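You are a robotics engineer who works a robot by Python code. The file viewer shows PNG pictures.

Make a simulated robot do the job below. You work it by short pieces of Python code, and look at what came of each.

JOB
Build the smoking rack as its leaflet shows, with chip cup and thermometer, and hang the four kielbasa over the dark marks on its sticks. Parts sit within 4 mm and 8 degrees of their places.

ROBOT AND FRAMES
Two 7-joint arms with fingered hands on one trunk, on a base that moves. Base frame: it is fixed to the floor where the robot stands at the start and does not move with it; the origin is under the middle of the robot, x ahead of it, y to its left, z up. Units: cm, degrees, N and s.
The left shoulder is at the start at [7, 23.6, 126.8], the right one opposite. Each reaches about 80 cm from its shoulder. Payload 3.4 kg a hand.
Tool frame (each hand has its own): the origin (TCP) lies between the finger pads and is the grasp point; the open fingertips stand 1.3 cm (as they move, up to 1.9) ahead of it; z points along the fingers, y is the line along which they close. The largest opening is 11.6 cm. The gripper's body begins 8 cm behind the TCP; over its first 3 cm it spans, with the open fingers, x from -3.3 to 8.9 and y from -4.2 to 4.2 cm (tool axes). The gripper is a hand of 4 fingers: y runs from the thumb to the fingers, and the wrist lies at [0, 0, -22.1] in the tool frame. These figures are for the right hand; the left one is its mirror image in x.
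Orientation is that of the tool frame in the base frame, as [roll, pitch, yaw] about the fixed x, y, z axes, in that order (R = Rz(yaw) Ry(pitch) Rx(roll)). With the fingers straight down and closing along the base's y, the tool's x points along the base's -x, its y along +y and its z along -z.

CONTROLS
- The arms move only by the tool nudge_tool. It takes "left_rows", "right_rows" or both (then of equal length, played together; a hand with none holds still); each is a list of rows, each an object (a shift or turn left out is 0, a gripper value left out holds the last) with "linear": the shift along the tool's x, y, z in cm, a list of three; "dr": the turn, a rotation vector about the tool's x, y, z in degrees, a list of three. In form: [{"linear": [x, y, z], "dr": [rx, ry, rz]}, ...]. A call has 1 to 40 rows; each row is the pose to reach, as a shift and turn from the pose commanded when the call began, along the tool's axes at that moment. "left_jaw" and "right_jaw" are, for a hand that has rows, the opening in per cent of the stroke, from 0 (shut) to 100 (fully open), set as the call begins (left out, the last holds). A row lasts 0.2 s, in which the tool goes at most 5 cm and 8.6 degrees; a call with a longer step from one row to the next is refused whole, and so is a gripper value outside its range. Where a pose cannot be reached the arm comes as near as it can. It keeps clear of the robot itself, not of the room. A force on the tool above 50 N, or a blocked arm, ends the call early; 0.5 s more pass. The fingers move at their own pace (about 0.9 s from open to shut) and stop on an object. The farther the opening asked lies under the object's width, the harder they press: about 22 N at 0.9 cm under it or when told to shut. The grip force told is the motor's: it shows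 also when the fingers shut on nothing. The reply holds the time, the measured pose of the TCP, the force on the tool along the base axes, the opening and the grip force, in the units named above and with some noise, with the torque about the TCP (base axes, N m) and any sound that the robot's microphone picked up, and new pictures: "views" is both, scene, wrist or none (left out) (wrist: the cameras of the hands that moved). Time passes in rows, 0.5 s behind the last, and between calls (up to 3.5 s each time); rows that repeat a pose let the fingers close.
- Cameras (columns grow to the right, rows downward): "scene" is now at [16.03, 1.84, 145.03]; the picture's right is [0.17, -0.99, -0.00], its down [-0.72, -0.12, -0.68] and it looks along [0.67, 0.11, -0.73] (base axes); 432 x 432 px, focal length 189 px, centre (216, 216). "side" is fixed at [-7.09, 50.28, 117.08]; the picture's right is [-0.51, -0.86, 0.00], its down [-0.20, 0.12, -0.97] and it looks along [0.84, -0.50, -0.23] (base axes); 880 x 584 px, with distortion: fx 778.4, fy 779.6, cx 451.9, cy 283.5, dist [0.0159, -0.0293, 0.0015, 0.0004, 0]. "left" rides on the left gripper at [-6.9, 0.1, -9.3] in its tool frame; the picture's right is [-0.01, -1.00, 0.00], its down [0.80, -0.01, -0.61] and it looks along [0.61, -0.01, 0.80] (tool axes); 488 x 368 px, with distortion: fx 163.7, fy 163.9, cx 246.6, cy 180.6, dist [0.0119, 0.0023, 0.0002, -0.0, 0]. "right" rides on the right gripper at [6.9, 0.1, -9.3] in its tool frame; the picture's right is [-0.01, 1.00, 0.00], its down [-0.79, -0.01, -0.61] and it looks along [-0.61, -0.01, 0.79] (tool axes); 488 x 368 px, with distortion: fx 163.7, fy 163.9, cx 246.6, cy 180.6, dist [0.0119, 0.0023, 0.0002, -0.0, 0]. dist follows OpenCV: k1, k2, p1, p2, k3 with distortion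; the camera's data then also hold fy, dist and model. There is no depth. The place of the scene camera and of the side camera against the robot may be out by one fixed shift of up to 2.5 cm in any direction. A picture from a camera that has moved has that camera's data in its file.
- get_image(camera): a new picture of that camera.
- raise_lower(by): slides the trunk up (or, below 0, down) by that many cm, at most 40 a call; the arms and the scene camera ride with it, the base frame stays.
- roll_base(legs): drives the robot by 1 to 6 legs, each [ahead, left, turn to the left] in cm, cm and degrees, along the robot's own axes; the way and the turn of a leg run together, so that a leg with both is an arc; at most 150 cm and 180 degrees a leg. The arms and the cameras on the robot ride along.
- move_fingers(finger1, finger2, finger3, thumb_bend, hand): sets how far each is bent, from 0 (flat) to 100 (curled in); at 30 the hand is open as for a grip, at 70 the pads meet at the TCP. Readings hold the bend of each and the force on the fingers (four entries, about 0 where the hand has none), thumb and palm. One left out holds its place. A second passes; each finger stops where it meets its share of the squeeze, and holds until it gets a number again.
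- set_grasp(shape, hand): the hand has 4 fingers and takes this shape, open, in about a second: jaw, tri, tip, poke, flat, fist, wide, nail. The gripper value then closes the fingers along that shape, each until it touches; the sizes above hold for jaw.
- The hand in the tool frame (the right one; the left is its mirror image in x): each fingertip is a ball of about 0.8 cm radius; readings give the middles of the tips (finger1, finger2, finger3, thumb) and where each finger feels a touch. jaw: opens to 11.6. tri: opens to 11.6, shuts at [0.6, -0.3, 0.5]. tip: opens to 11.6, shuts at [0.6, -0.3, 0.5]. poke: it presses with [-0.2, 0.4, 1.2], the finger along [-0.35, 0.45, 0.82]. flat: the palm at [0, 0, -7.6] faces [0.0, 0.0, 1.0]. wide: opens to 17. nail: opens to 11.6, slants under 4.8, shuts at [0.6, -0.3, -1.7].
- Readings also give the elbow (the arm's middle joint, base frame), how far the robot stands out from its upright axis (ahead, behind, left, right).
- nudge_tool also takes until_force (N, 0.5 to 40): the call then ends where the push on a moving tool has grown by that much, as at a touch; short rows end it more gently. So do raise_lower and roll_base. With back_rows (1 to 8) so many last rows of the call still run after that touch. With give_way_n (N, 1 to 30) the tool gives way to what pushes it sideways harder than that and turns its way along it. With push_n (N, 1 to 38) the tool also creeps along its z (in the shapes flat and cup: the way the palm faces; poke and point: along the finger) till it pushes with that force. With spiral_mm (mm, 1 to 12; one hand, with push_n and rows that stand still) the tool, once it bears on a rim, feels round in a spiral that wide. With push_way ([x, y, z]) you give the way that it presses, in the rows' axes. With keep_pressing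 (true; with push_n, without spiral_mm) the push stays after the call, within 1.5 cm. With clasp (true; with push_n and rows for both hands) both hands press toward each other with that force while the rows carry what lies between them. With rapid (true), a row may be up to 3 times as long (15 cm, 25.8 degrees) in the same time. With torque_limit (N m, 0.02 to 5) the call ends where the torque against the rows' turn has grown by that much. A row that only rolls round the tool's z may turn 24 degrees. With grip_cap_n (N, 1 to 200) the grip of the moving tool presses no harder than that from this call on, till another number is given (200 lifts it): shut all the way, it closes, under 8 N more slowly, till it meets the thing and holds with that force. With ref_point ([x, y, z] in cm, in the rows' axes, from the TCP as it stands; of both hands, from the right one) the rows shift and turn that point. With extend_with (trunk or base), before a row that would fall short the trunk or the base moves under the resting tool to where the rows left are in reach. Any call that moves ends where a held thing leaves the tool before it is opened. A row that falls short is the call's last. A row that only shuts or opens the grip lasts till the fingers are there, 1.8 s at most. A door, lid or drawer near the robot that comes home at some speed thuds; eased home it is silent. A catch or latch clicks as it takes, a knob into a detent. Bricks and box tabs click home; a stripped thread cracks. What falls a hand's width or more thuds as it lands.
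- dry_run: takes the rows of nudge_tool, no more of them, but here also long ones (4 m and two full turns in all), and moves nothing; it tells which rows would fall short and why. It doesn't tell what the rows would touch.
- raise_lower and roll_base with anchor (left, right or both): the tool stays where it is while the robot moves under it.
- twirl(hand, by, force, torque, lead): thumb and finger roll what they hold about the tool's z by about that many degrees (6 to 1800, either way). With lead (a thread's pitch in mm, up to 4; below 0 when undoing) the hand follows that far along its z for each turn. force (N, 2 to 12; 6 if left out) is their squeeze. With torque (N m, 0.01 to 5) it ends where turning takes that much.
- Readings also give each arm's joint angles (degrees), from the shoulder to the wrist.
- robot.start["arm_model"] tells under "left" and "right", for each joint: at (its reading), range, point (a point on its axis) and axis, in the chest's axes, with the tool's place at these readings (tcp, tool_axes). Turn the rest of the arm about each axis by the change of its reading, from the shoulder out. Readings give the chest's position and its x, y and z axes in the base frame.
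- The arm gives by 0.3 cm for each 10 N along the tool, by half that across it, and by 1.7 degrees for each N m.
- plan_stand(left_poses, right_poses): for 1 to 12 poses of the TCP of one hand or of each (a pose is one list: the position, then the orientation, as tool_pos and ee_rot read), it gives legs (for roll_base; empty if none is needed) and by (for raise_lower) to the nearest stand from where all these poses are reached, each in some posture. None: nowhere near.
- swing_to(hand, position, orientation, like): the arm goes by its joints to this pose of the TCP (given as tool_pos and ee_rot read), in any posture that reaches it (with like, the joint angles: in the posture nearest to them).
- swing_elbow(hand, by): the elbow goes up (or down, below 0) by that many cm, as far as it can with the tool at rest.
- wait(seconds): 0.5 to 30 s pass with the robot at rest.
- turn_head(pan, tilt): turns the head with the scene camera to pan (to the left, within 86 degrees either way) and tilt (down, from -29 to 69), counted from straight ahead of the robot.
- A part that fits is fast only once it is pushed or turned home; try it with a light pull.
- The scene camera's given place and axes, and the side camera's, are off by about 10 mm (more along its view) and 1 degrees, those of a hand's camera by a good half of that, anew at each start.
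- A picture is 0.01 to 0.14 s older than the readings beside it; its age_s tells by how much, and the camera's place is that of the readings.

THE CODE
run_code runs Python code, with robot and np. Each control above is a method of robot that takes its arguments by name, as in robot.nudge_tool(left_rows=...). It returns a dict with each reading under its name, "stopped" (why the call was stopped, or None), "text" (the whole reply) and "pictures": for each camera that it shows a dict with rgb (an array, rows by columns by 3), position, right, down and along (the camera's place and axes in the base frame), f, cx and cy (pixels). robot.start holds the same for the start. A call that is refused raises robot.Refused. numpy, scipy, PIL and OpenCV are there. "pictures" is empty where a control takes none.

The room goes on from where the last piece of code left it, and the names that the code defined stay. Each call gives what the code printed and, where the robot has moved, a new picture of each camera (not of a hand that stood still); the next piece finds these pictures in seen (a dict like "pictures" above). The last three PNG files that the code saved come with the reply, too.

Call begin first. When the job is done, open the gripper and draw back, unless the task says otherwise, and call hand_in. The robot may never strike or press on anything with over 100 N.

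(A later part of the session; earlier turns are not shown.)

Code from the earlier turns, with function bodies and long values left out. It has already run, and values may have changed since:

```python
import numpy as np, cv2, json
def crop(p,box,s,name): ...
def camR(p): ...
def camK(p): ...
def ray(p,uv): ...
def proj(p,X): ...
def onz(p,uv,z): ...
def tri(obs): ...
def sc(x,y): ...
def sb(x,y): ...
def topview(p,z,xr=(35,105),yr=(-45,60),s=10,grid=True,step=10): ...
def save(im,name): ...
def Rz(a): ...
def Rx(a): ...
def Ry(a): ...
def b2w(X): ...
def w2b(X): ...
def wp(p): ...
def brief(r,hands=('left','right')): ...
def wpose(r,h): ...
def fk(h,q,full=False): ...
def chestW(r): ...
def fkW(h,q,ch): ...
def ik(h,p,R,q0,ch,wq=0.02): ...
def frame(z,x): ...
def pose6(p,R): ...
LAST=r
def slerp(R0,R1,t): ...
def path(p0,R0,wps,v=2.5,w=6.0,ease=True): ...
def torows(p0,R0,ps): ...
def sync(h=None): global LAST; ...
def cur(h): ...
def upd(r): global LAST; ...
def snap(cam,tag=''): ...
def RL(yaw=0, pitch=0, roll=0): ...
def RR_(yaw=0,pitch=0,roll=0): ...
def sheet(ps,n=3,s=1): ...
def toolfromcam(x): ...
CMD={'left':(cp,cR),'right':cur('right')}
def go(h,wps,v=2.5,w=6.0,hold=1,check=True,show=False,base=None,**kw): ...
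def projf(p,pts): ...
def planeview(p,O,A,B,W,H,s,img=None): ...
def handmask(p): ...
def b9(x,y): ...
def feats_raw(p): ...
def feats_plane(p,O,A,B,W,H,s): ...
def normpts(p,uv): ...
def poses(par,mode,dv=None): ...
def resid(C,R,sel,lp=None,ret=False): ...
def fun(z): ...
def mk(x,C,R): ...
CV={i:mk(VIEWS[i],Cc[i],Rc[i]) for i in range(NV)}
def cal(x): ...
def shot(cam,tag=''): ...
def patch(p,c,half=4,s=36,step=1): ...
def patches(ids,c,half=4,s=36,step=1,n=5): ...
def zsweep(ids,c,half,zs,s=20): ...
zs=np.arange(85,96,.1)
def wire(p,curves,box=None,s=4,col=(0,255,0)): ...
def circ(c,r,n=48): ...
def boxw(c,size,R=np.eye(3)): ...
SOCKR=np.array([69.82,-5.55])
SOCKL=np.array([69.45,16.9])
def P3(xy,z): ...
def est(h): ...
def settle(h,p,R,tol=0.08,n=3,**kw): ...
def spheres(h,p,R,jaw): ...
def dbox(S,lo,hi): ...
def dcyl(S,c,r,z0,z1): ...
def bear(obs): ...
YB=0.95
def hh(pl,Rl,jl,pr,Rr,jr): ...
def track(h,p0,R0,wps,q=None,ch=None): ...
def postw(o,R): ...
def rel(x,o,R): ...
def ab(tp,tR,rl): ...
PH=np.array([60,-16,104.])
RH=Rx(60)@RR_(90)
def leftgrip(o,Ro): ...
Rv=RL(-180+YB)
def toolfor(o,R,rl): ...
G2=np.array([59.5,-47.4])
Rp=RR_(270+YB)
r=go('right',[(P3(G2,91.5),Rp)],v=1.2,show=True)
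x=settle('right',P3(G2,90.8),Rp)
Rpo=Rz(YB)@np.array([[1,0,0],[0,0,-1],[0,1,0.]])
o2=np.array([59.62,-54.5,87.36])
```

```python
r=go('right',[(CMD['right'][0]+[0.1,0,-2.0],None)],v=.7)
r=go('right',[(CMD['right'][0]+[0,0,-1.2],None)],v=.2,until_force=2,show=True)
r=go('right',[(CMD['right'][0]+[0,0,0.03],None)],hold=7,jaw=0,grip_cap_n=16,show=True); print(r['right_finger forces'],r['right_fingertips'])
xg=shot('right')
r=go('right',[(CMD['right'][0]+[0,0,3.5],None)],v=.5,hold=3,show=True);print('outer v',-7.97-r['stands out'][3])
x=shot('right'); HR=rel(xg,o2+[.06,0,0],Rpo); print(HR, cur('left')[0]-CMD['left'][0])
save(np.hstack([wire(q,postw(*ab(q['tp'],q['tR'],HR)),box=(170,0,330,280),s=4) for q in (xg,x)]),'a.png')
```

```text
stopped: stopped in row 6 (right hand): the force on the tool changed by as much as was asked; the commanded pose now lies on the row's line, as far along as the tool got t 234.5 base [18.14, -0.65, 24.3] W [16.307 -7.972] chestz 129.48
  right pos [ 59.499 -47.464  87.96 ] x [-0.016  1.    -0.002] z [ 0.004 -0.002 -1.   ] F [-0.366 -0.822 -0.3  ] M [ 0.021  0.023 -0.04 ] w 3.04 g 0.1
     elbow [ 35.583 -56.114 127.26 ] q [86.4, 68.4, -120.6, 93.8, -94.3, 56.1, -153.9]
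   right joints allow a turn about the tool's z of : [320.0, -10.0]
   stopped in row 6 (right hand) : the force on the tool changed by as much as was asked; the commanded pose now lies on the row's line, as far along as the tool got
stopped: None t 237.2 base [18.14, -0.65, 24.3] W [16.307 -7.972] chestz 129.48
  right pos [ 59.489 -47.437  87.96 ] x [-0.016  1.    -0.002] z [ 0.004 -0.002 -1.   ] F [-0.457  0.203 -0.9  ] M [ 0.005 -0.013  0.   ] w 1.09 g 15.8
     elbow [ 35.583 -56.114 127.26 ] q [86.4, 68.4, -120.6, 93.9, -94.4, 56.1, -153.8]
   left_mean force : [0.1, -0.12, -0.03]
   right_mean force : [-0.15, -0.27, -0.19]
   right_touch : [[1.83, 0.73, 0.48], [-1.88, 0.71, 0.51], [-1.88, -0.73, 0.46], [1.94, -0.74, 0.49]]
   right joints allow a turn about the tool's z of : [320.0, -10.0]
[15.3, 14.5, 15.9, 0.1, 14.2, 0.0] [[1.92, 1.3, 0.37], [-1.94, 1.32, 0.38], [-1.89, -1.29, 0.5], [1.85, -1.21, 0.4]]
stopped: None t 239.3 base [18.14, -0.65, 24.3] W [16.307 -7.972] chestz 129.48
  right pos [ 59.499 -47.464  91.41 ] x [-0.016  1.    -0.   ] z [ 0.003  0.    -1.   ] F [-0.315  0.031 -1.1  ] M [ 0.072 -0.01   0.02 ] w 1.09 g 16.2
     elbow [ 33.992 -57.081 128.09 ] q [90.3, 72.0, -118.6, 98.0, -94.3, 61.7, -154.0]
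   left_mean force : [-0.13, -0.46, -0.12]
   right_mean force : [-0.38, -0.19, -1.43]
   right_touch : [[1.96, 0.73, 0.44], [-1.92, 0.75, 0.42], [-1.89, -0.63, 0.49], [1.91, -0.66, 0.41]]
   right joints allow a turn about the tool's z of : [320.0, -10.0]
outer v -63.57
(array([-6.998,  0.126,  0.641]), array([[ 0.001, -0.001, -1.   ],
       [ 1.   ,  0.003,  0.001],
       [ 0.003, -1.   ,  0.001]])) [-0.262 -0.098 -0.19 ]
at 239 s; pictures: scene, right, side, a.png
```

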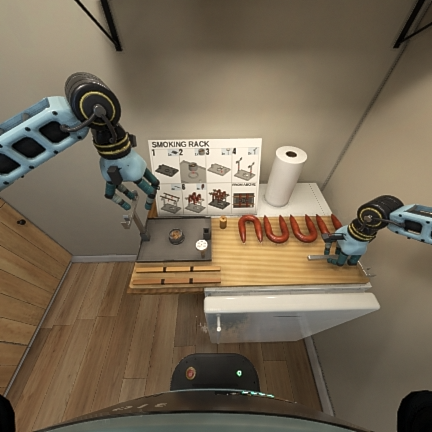

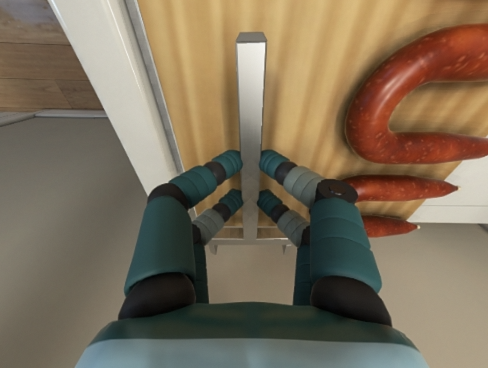

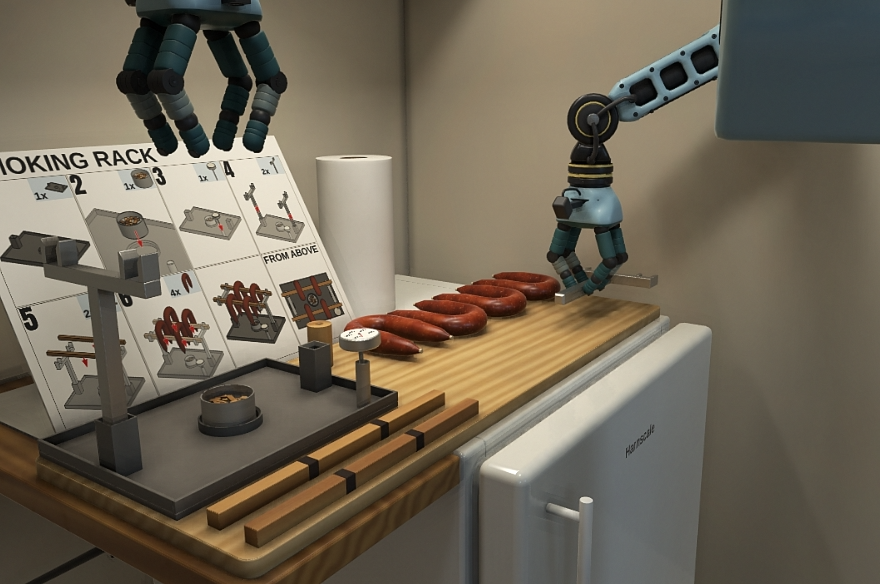

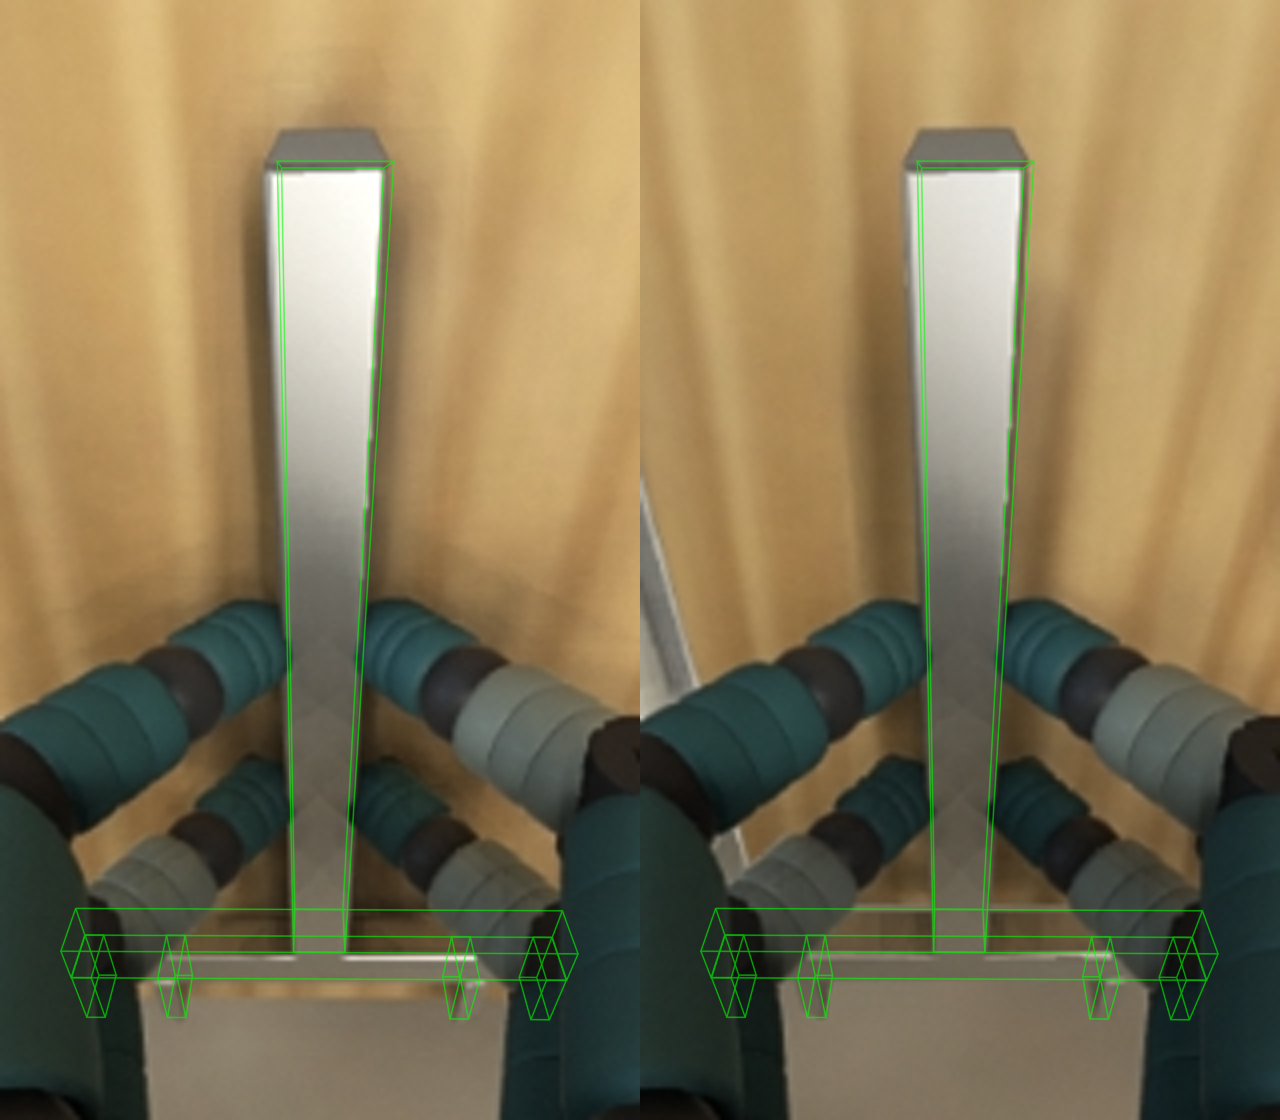

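```python
HR=(np.array([-7.08,0.11,0.66]),Rz(-0.4)@HR[1])
go('right',[((60,-42,94),None),((61,-30,99),None)],v=1.8,hold=0)
go('right',[((61,-28,100),RR_(180))],w=6,hold=0)
go('right',[((60,-26,100),RR_(90))],w=6,hold=0)
r=go('right',[(PH,RH)],v=2,w=5,show=True);print('outer v',-7.97-r['stands out'][3])
tp,tR,x=est('right'); o,Ro=ab(tp,tR,HR); print(o,Ro)
pl,Rl=leftgrip(o,Ro)
go('left',[(pl-Rl[:,2]*6,Rl)],jaw=30,v=2,show=True)
y=settle('left',pl-Rl[:,2]*5,Rl) if False else settle('left',pl-Rl[:,2]*6,Rl)
W=postw(o,Ro)
save(wire(y,W,box=(150,40,350,280),s=4),'a.png');save(wire(shot('side'),W,s=4),'b.png')
```

```text
stopped: None t 252.4 base [18.14, -0.65, 24.3] W [16.307 -7.972] chestz 129.5
  right pos [ 59.969 -16.093 104.02 ] x [-0.003 -0.502 -0.865] z [ 0.003  0.865 -0.502] F [-0.263  0.884 -0.7  ] M [-0.025 -0.032  0.02 ] w 1.09 g 15.7
     elbow [ 37.276 -54.646 122.43 ] q [60.7, 61.3, -80.5, 106.2, -49.0, 44.9, 14.1]
   right_touch : [[1.74, 0.71, 0.33], [-1.93, 0.77, 0.43], [-1.93, -0.59, 0.44], [1.85, -0.7, 0.38]]
   right joints allow a turn about the tool's z of : [200.0, -190.0]
outer v -61.07
[ 59.915 -12.033 109.857] [[-1.    -0.005 -0.006]
 [ 0.001 -0.865  0.501]
 [-0.008  0.501  0.865]]
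stopped: None t 255.6 base [18.14, -0.65, 24.3] W [16.307 -7.972] chestz 130.09
  left pos [ 59.57   -8.286 115.81 ] x [-1.     0.002 -0.009] z [ 0.007 -0.505 -0.863] F [ 0.01  -0.223 -0.3  ] M [-0.008 -0.018 -0.01 ] w 3.52 g 0.0
     elbow [ 46.909  29.019 125.36 ] q [75.2, 35.0, -64.5, 109.1, -87.0, 80.7, -19.0]
   right_touch : [[1.79, 0.74, 0.32], [-1.88, 0.75, 0.53], [-1.79, -0.59, 0.49], [1.85, -0.65, 0.38]]
   left joints allow a turn about the tool's z of : [150.0, -190.0]
settled err [-0.024 -0.035 -0.071] [ 0.151  0.085 -0.027]
at 256 s; pictures: scene, right, left, side, a.png, b.png
```

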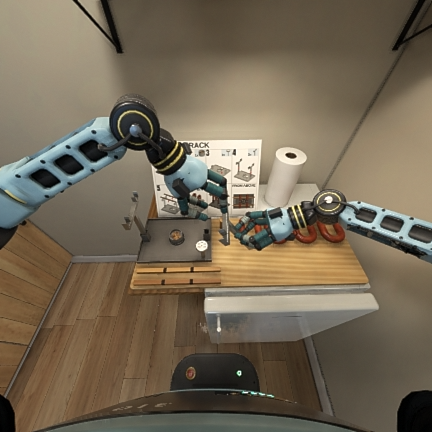

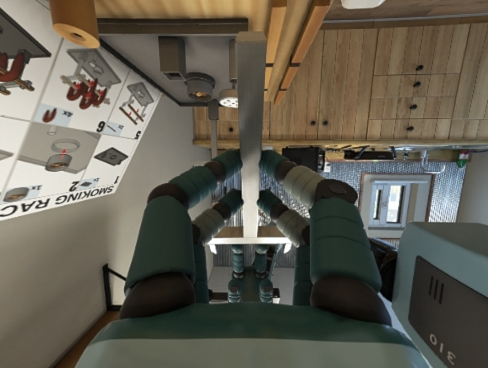

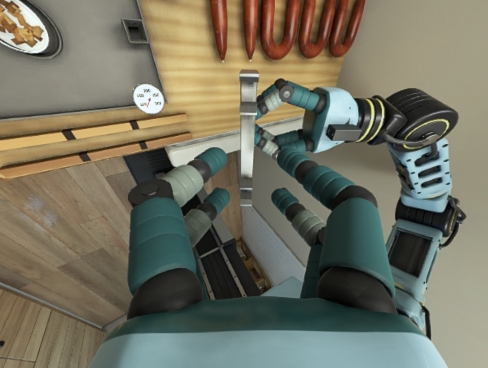

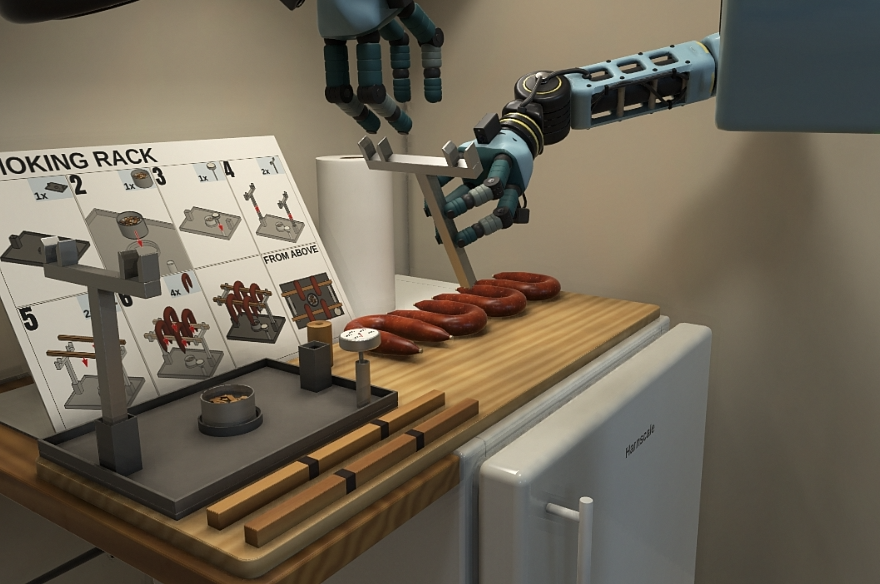

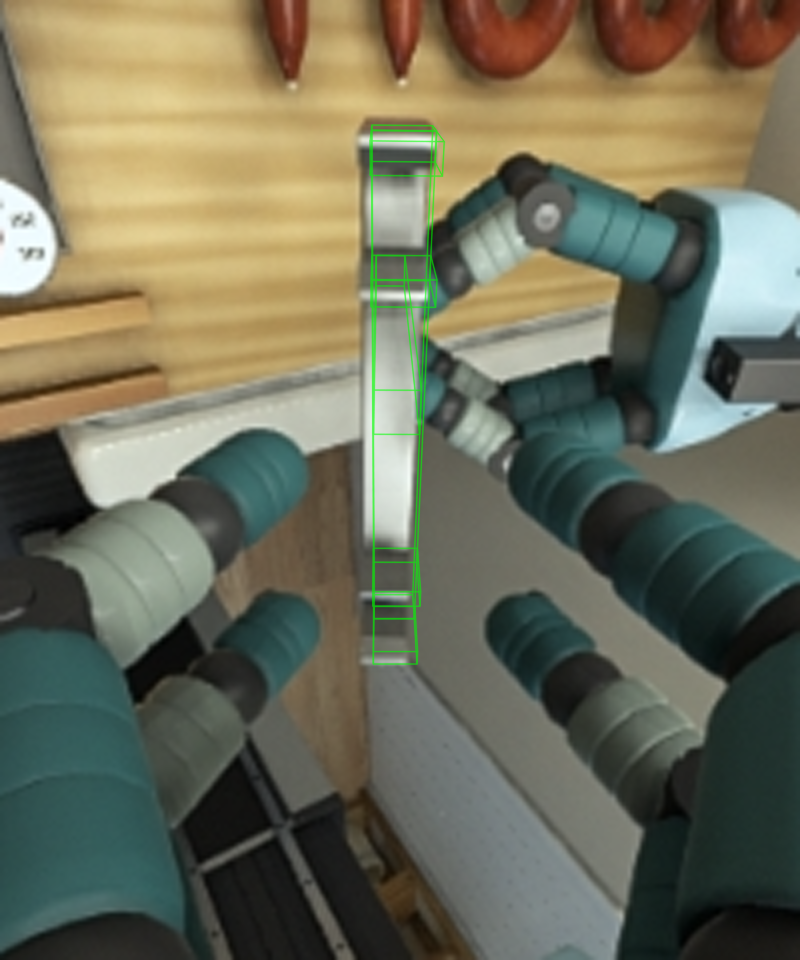

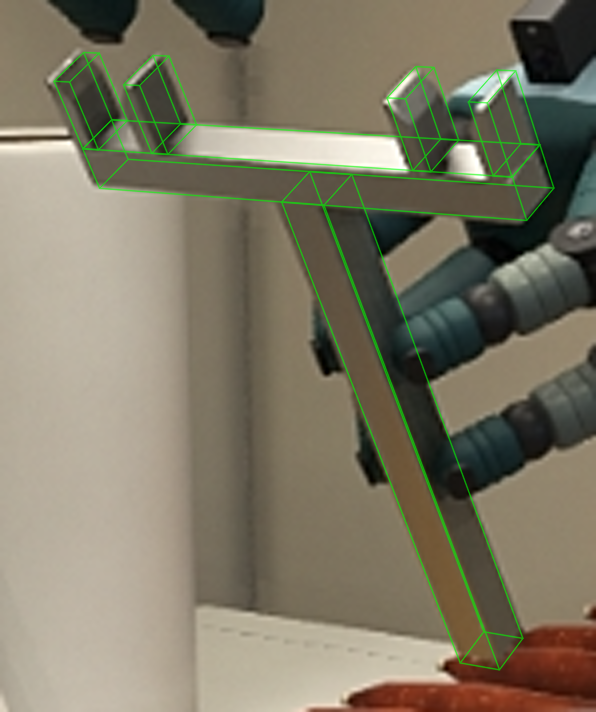

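```python
d=Rl[:,1]*.2; o=o+d; pl2=pl+d
go('left',[(CMD['left'][0]+d+Rl[:,2]*4,None)],v=1)
r=go('left',[(CMD['left'][0]+Rl[:,2]*2,None)],v=.5,until_force=3)
y=settle('left',pl2,Rl)
r=go('left',[(None,None)],hold=7,jaw=0,grip_cap_n=18); brief(r); print(r['left_finger forces'],r['right_finger forces'])
assert min(np.array(r['left_finger forces'])[[0,1,2,4]])>8 and .7<r['left_width']<1.5
tp,tR,y=est('left'); HL=rel(y,o,Ro); print(HL)
r=go('right',[(None,None)],hold=4,jaw=32)
r=go('left',[(CMD['left'][0]+[0,5,2],None)],v=1,hold=0,until_force=5)
r=go('left',[((67,-4,114),Rv),(P3(SOCKR,113),Rv),(P3(SOCKR,110.2),Rv)],v=1.5,w=4,show=True)
y=settle('left',P3(SOCKR,109.6),Rv)
W=postw(*ab(y['tp'],y['tR'],HL))+boxw(P3(SOCKR,89.6),(2.3,2.3,4.5),Rz(YB))
s=shot('side');z=shot('right')
save(wire(s,W,s=4),'b.png');save(wire(z,W,s=5),'c.png')
```

```text
settled err [ 0.071 -0.048 -0.011] [ 0.015 -0.042 -0.06 ]
stopped: None t 263.1 base [18.14, -0.65, 24.3] W [16.307 -7.972] chestz 130.09
  left pos [ 59.84  -11.318 110.59 ] x [-1.    -0.    -0.007] z [ 0.006 -0.505 -0.863] F [ 0.629 -1.046  0.4  ] M [ 0.03  -0.079  0.   ] w 0.94 g 18.3
     elbow [ 47.315  26.835 122.9  ] q [71.2, 30.4, -69.6, 106.3, -93.9, 75.4, -18.7]
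  right pos [ 60.136 -16.014 104.11 ] x [-0.002 -0.502 -0.865] z [ 0.001  0.865 -0.502] F [-0.324  1.239 -0.2  ] M [-0.086  0.027  0.01 ] w 1.03 g 16.4
     elbow [ 37.009 -54.286 122.77 ] q [60.2, 61.0, -80.6, 105.7, -49.1, 44.8, 13.6]
   left_mean force : [0.26, -0.26, 0.27]
   left_touch : [[-1.93, 0.78, 0.39], [1.85, 0.88, 0.42], [1.92, -0.61, 0.45], [-1.9, -0.61, 0.33]]
   right_mean force : [-0.16, 0.4, -1.42]
   right_touch : [[1.89, 0.58, 0.41], [-1.86, 0.7, 0.51], [-1.85, -0.68, 0.44], [1.87, -0.75, 0.45]]
   left joints allow a turn about the tool's z of : [150.0, -190.0]
[17.5, 15.4, 15.3, 0.0, 18.2, 0.1] [14.8, 14.8, 16.3, 0.1, 13.5, 0.0]
(array([-0.08 , -0.029,  1.025]), array([[ 1.   ,  0.001, -0.   ],
       [ 0.001, -1.   , -0.002],
       [-0.   ,  0.002, -1.   ]]))
stopped: None t 271.1 base [18.14, -0.65, 24.3] W [16.307 -7.972] chestz 130.14
  left pos [ 69.519  -5.534 109.87 ] x [-1.    -0.016 -0.002] z [ 0.002 -0.007 -1.   ] F [ 0.02  -0.447 -0.6  ] M [-0.018  0.008 -0.04 ] w 1.02 g 17.7
     elbow [ 50.532  18.594 128.27 ] q [85.9, 12.5, -79.6, 71.0, -97.0, 97.2, -31.3]
   left_touch : [[-1.97, 0.76, 0.41], [1.91, 0.87, 0.35], [1.96, -0.61, 0.41], [-1.83, -0.63, 0.39]]
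   left joints allow a turn about the tool's z of : [140.0, -200.0]
settled err [-0.035 -0.107  0.05 ] [-0.385  0.032 -0.016]
at 273 s; pictures: scene, right, left, side, b.png, c.png
```

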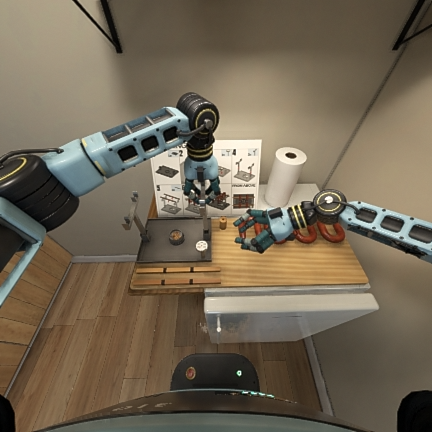

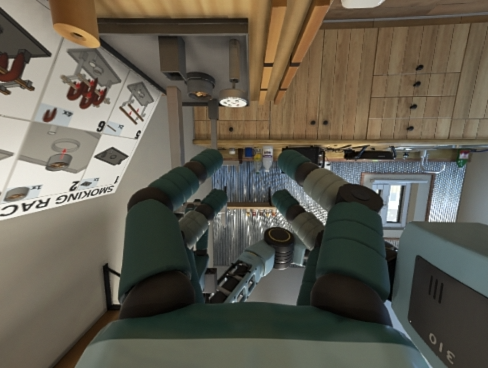

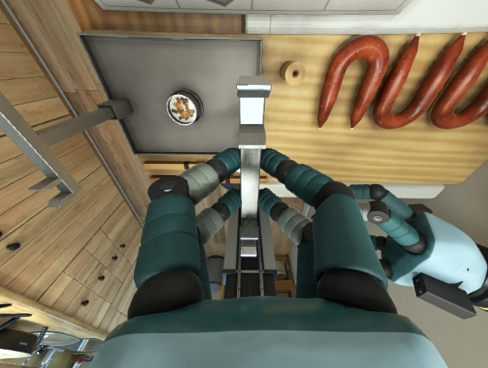

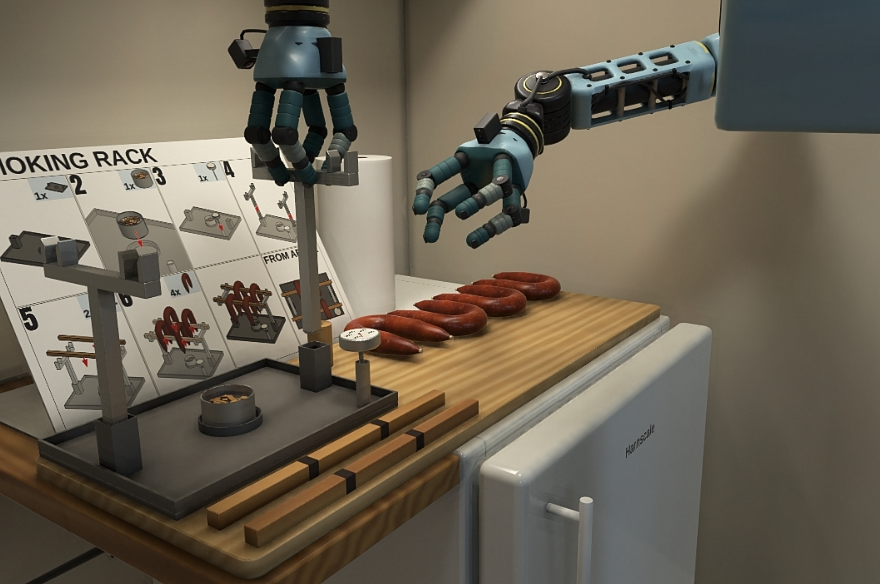

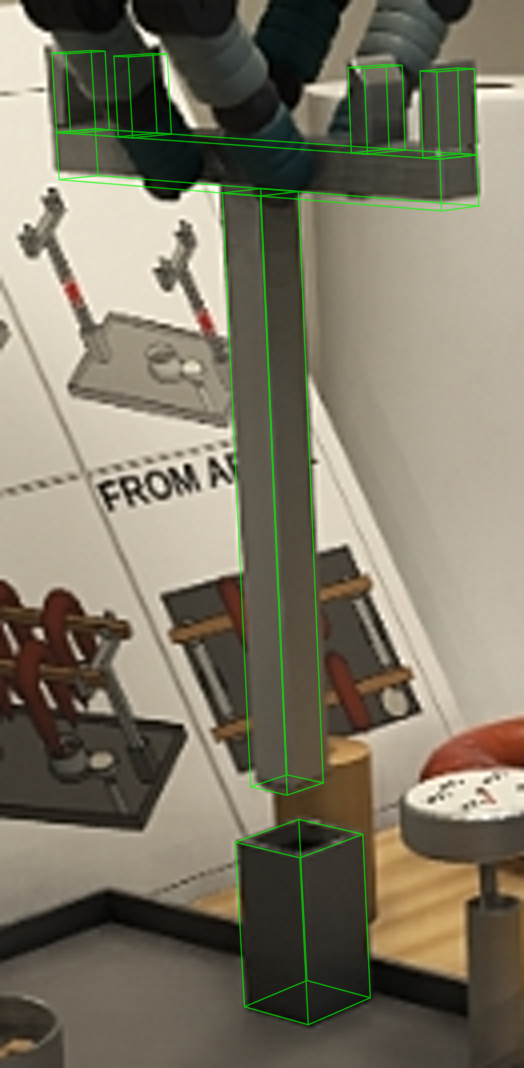

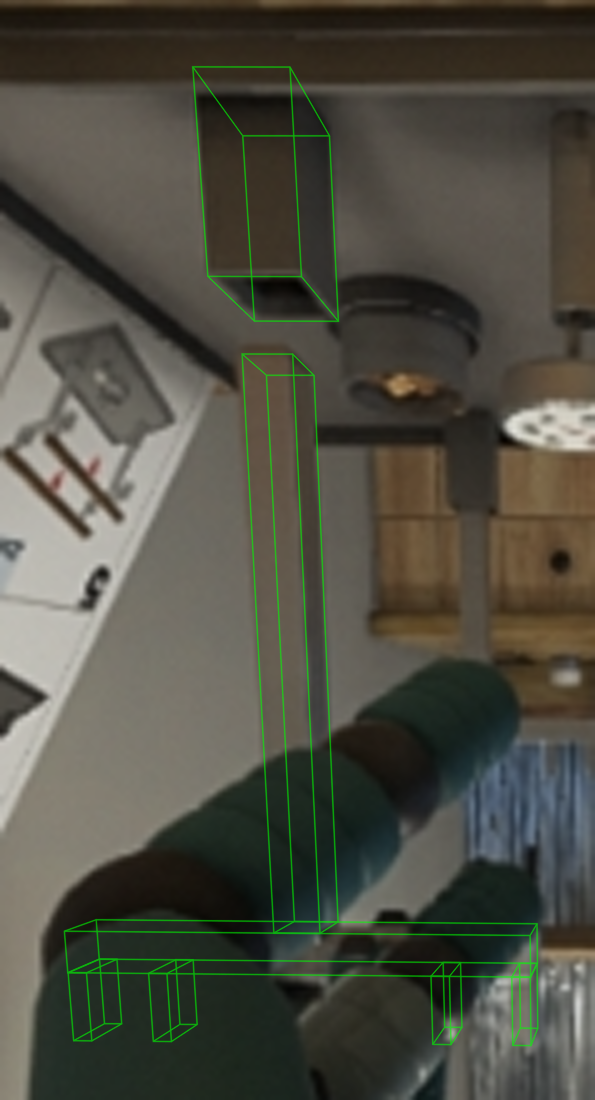

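```python
print(ab(y['tp'],y['tR'],HL))
pt,Rt=toolfor(P3(SOCKR,108.0),Rz(YB+180),HL); print(pt,Rt)
go('left',[(CMD['left'][0]+(pt-y['tp']),Rt@y['tR'].T@CMD['left'][1])],v=.5)
y=settle('left',pt,Rt)
W=postw(*ab(y['tp'],y['tR'],HL))+boxw(P3(SOCKR,89.6),(2.3,2.3,4.5),Rz(YB))
save(wire(shot('side'),W,box=(280,290,350,400),s=7),'c.png')
r=go('left',[(CMD['left'][0]+[0,0,-5.7],None)],v=.2,until_force=4,show=True)
y=shot('left');W=postw(*ab(y['tp'],y['tR'],HL));print(ab(y['tp'],y['tR'],HL))
save(wire(shot('side'),W,s=4),'b.png')
```

```text
(array([ 69.936,  -5.464, 108.525]), array([[-1.   ,  0.016, -0.   ],
       [-0.016, -1.   , -0.009],
       [-0.001, -0.009,  1.   ]]))
[ 69.739  -5.52  109.025] [[-1.    -0.018  0.   ]
 [-0.018  1.    -0.002]
 [-0.    -0.002 -1.   ]]
settled err [0.011 0.035 0.082] [ 0.275  0.156 -0.082]
stopped: stopped in row 30 (left hand): the force on the tool changed by as much as was asked; the commanded pose now lies on the row's line, as far along as the tool got t 280.6 base [18.14, -0.65, 24.3] W [16.307 -7.972] chestz 130.14
  left pos [ 69.776  -5.671 103.6  ] x [-1.    -0.019 -0.003] z [ 0.004 -0.007 -1.   ] F [-0.599  0.376  0.2  ] M [ 0.031 -0.003  0.02 ] w 0.98 g 18.7
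     elbow [ 50.549  18.313 125.69 ] q [80.4, 12.3, -83.1, 70.0, -100.5, 90.7, -31.9]
   left_touch : [[-1.86, 0.84, 0.46], [1.88, 0.71, 0.37], [1.93, -0.59, 0.37], [-1.87, -0.59, 0.37]]
   left joints allow a turn about the tool's z of : [140.0, -210.0]
   stopped in row 30 (left hand) : the force on the tool changed by as much as was asked; the commanded pose now lies on the row's line, as far along as the tool got
(array([ 69.843,  -5.711, 102.596]), array([[-1.   ,  0.017, -0.004],
       [-0.017, -1.   ,  0.004],
       [-0.004,  0.004,  1.   ]]))
at 281 s; pictures: scene, left, side, c.png, b.png
```

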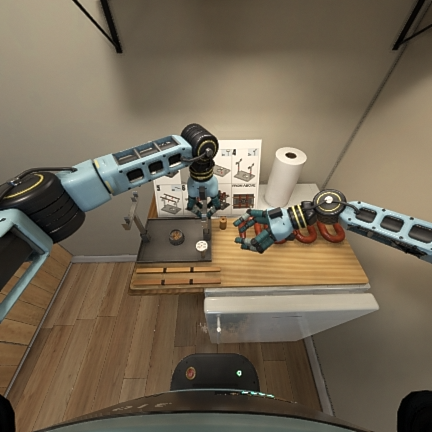

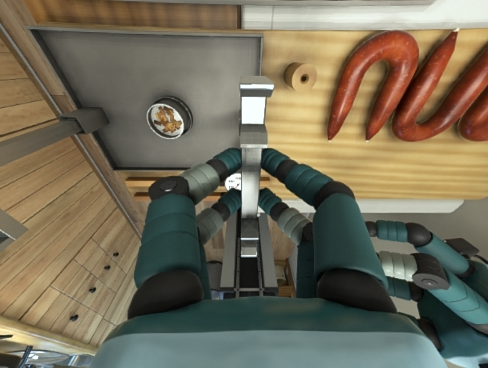

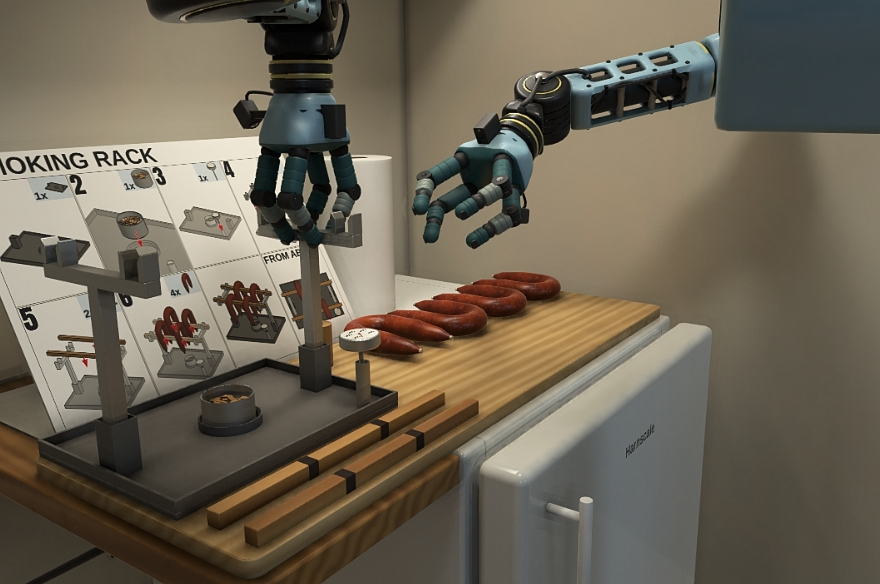

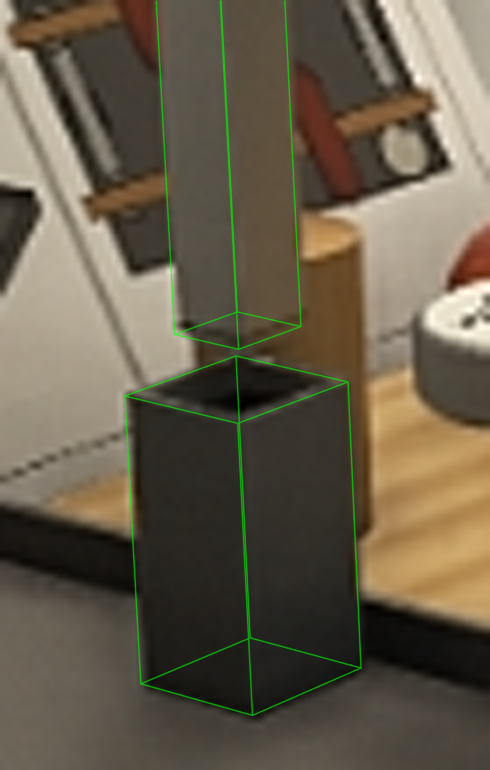

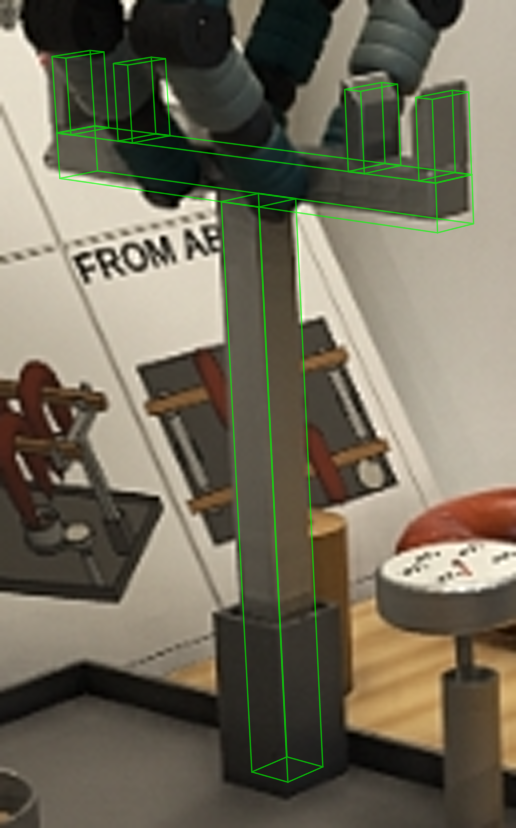

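```python
r=go('left',[(CMD['left'][0]+[0,0,-.6],None)],v=.1,until_force=8,show=True)
go('left',[(None,None)],hold=4,jaw=30)
go('left',[(CMD['left'][0]+[0,0,6],None)],v=1,hold=0)
go('right',[((56,-24,110),Rx(30)@RR_(90))])
go('left',[((68,2,113),RL(-180))],jaw=100); y1=shot('left')
go('left',[((69,8,113),RL(-90))]); y2=shot('left')
go('left',[((70,6,114),RL(0))]); y3=shot('left')
go('left',[((56,5,108),RL(-90))]); y4=shot('left')
W=postw(P3(SOCKL,102.85),Rz(YB))+postw(P3(SOCKR,102.85),Rz(YB))
save(np.vstack([np.hstack([topview(p,104.05,xr=(61,78),yr=(-10,22),s=22,step=2) for p in ps]) for ps in ([y1,y3],[y2,y4])]),'a.png')
save(np.vstack([topview(p,88.3,xr=(50,61),yr=(-14,22),s=36,step=1) for p in (CV[12],CV[17],y4)]),'b.png')
print('stick z',zsweep([8,12,13,17],(57.6,-1.3),1.3,zs[:50]))
```

```text
stopped: stopped in row 6 (left hand): the force on the tool changed by as much as was asked; the commanded pose now lies on the row's line, as far along as the tool got t 282.3 base [18.14, -0.65, 24.3] W [16.307 -7.972] chestz 130.13
  left pos [ 69.789  -5.666 103.6  ] x [-1.    -0.019 -0.003] z [ 0.004 -0.007 -1.   ] F [-0.984  0.986  0.9  ] M [ 0.009 -0.004 -0.03 ] w 0.99 g 17.8
     elbow [ 50.549  18.313 125.69 ] q [80.5, 12.3, -83.1, 69.9, -100.5, 90.6, -32.0]
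   left_touch : [[-1.94, 0.87, 0.36], [1.91, 0.89, 0.44], [1.88, -0.54, 0.37], [-1.91, -0.61, 0.37]]
   left joints allow a turn about the tool's z of : [140.0, -210.0]
   stopped in row 6 (left hand) : the force on the tool changed by as much as was asked; the commanded pose now lies on the row's line, as far along as the tool got
stick z (88.0, 0.96)
at 301 s; pictures: scene, right, left, side, a.png, b.png
```

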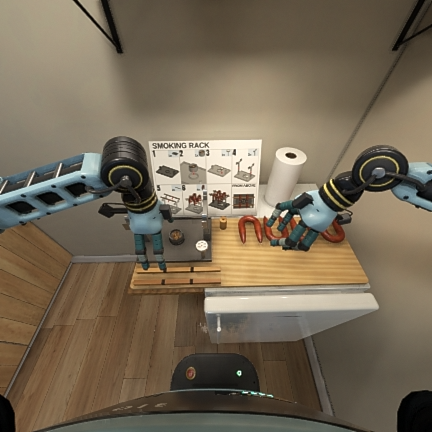

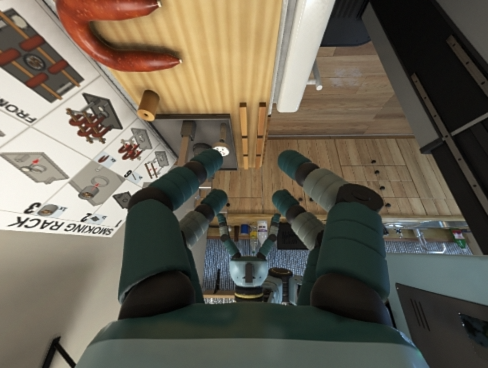

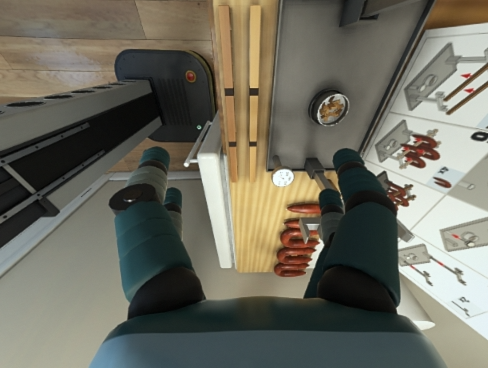

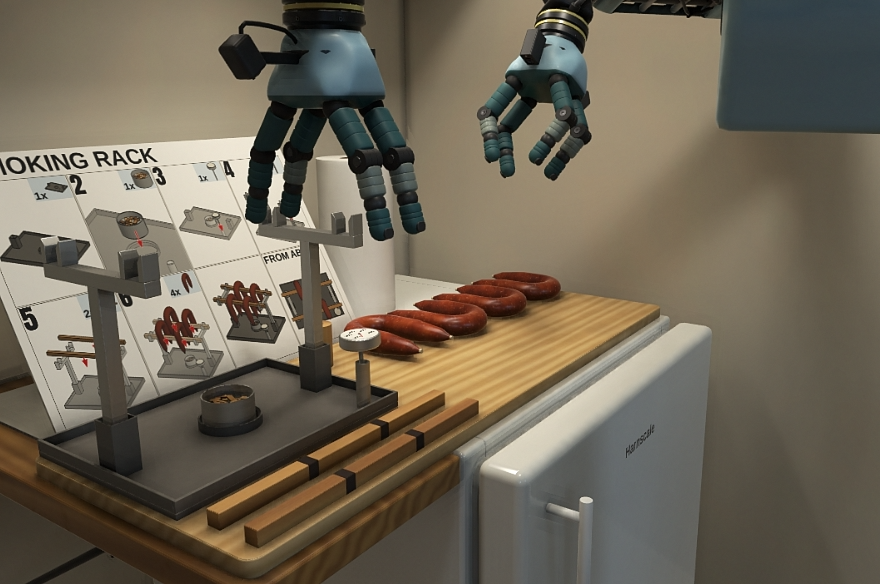

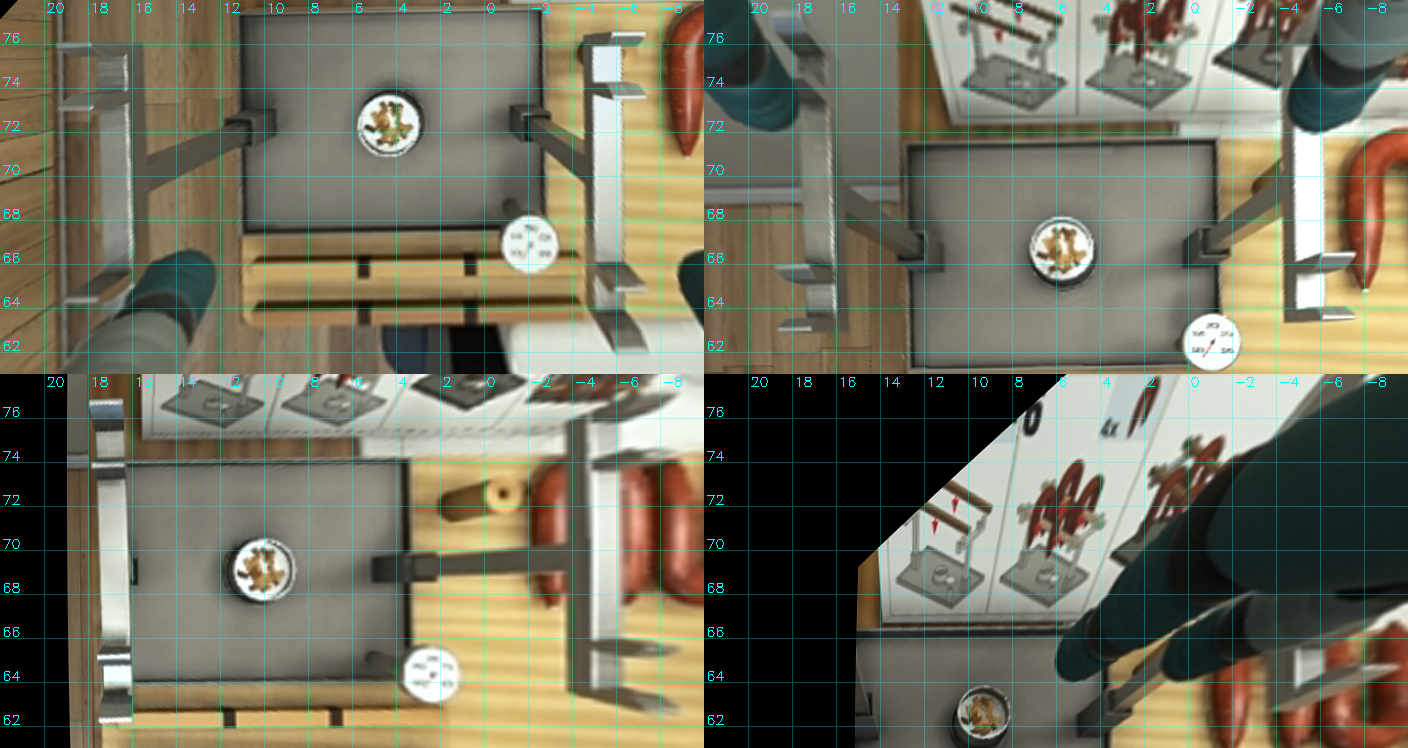

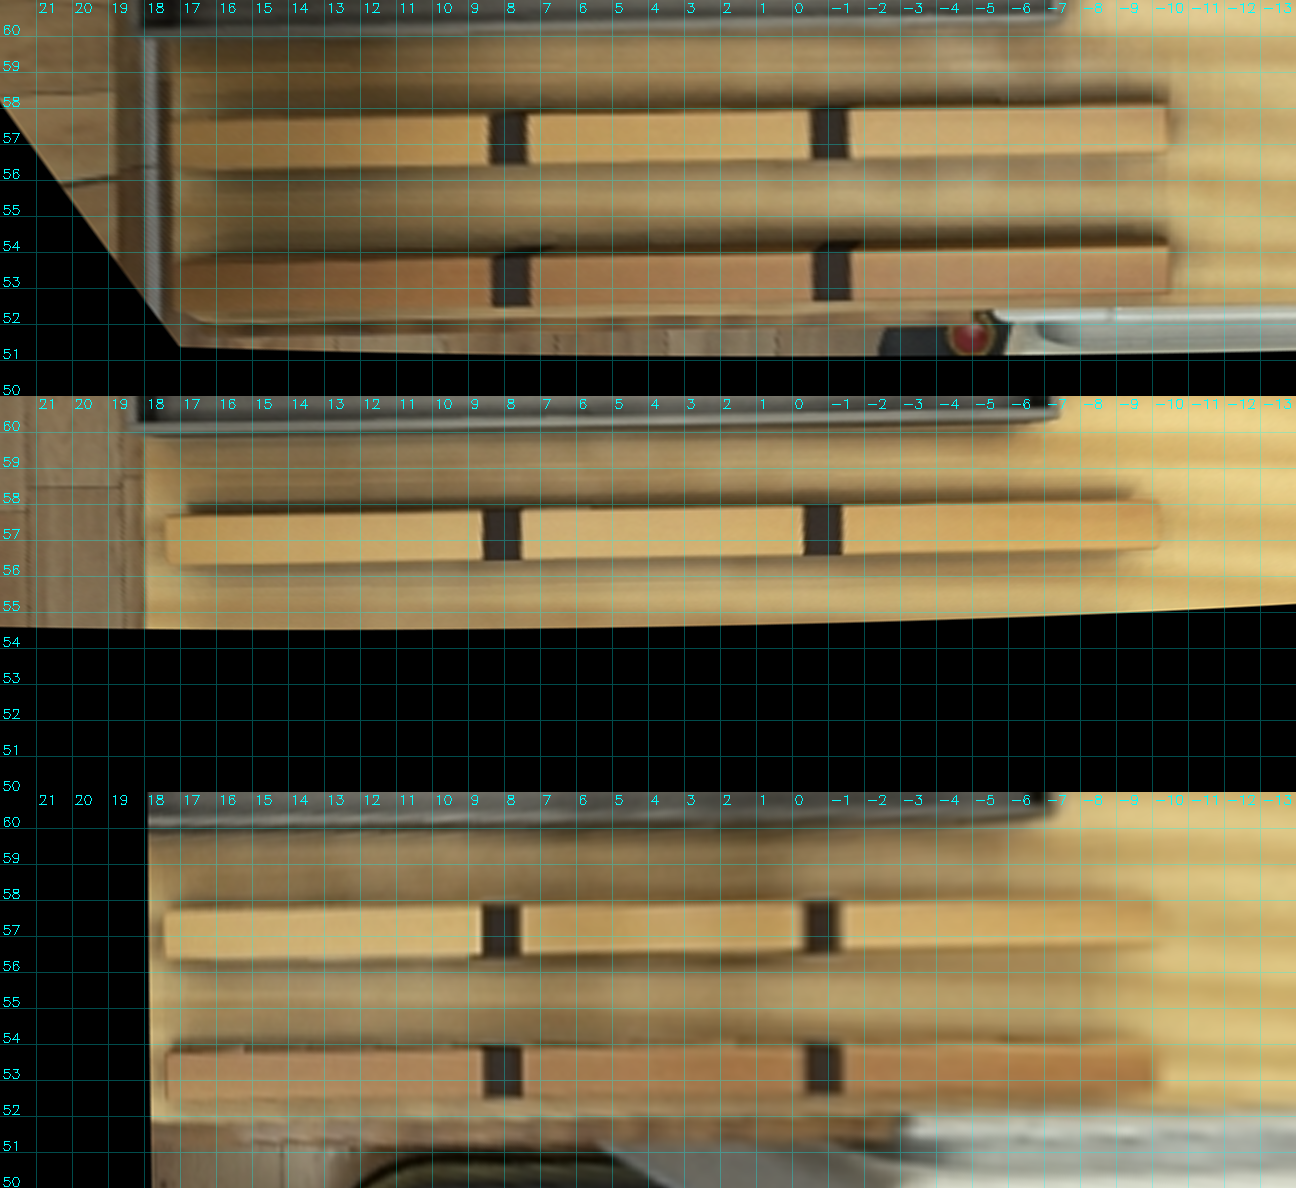

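```python
O=np.array([99,19,114.]);Bv=np.array([-.578,0,-1]);Bv/=np.linalg.norm(Bv)
def leaf(p,v0,v1,z1,z0,s=40):
    O=np.array([83.222-.017*v0+.578*(z1-88),v0,z1]);A=np.array([.017,-1,0])
    return planeview(p,O,A,Bv,int((v0-v1)*s),int((z1-z0)*1.155*s),s)[0]
save(np.vstack([np.hstack([leaf(CV[21],-4,-26,99,88,32),leaf(CV[22],-4,-26,99,88,32)]),np.hstack([leaf(CV[2],17,-5,99,88,32),leaf(CV[6],17,-5,99,88,32)])]),'c.png')
SB=np.array([53.3,3.6]);SA=np.array([57.25,3.63]);Rs_=RL(-90+YB)
go('left',[(P3(SB-[.2,0],100),Rs_),(P3(SB-[.2,0],92),Rs_)],jaw=19,v=1.8)
y=settle('left',P3(SB-[.2,0],91),Rs_); brief(LAST,('left',))
def stickw(c,R):
    return boxw(c,(1.35,27.9,1.35),R)+boxw(c+R@[0,4.5,0],(1.35,1.05,1.35),R)+boxw(c+R@[0,-4.5,0],(1.35,1.05,1.35),R)
save(wire(y,stickw(P3(SB,87.38),Rz(YB))+stickw(P3(SA,87.38),Rz(YB)),box=(150,0,400,280),s=4),'a.png')
```

```text
large error [ 0.074 -0.189 -1.094]
settled err [ 0.074 -0.189 -1.094] [ 0.173  0.052 -0.074]
stopped: None t 303.2 base [18.14, -0.65, 24.3] W [16.307 -7.972] chestz 129.89
  left pos [52.93   3.822 92.1  ] x [ 0.017 -1.     0.003] z [ 0.002 -0.003 -1.   ] F [-0.081 -0.183  0.3  ] M [0.004 0.009 0.01 ] w 2.15 g 0.1
     elbow [ 42.806  32.072 119.54 ] q [62.1, 43.3, -90.1, 116.9, -117.2, 82.0, 76.6]
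   left joints allow a turn about the tool's z of : [250.0, -100.0]
at 303 s; pictures: scene, left, side, c.png, a.png
```

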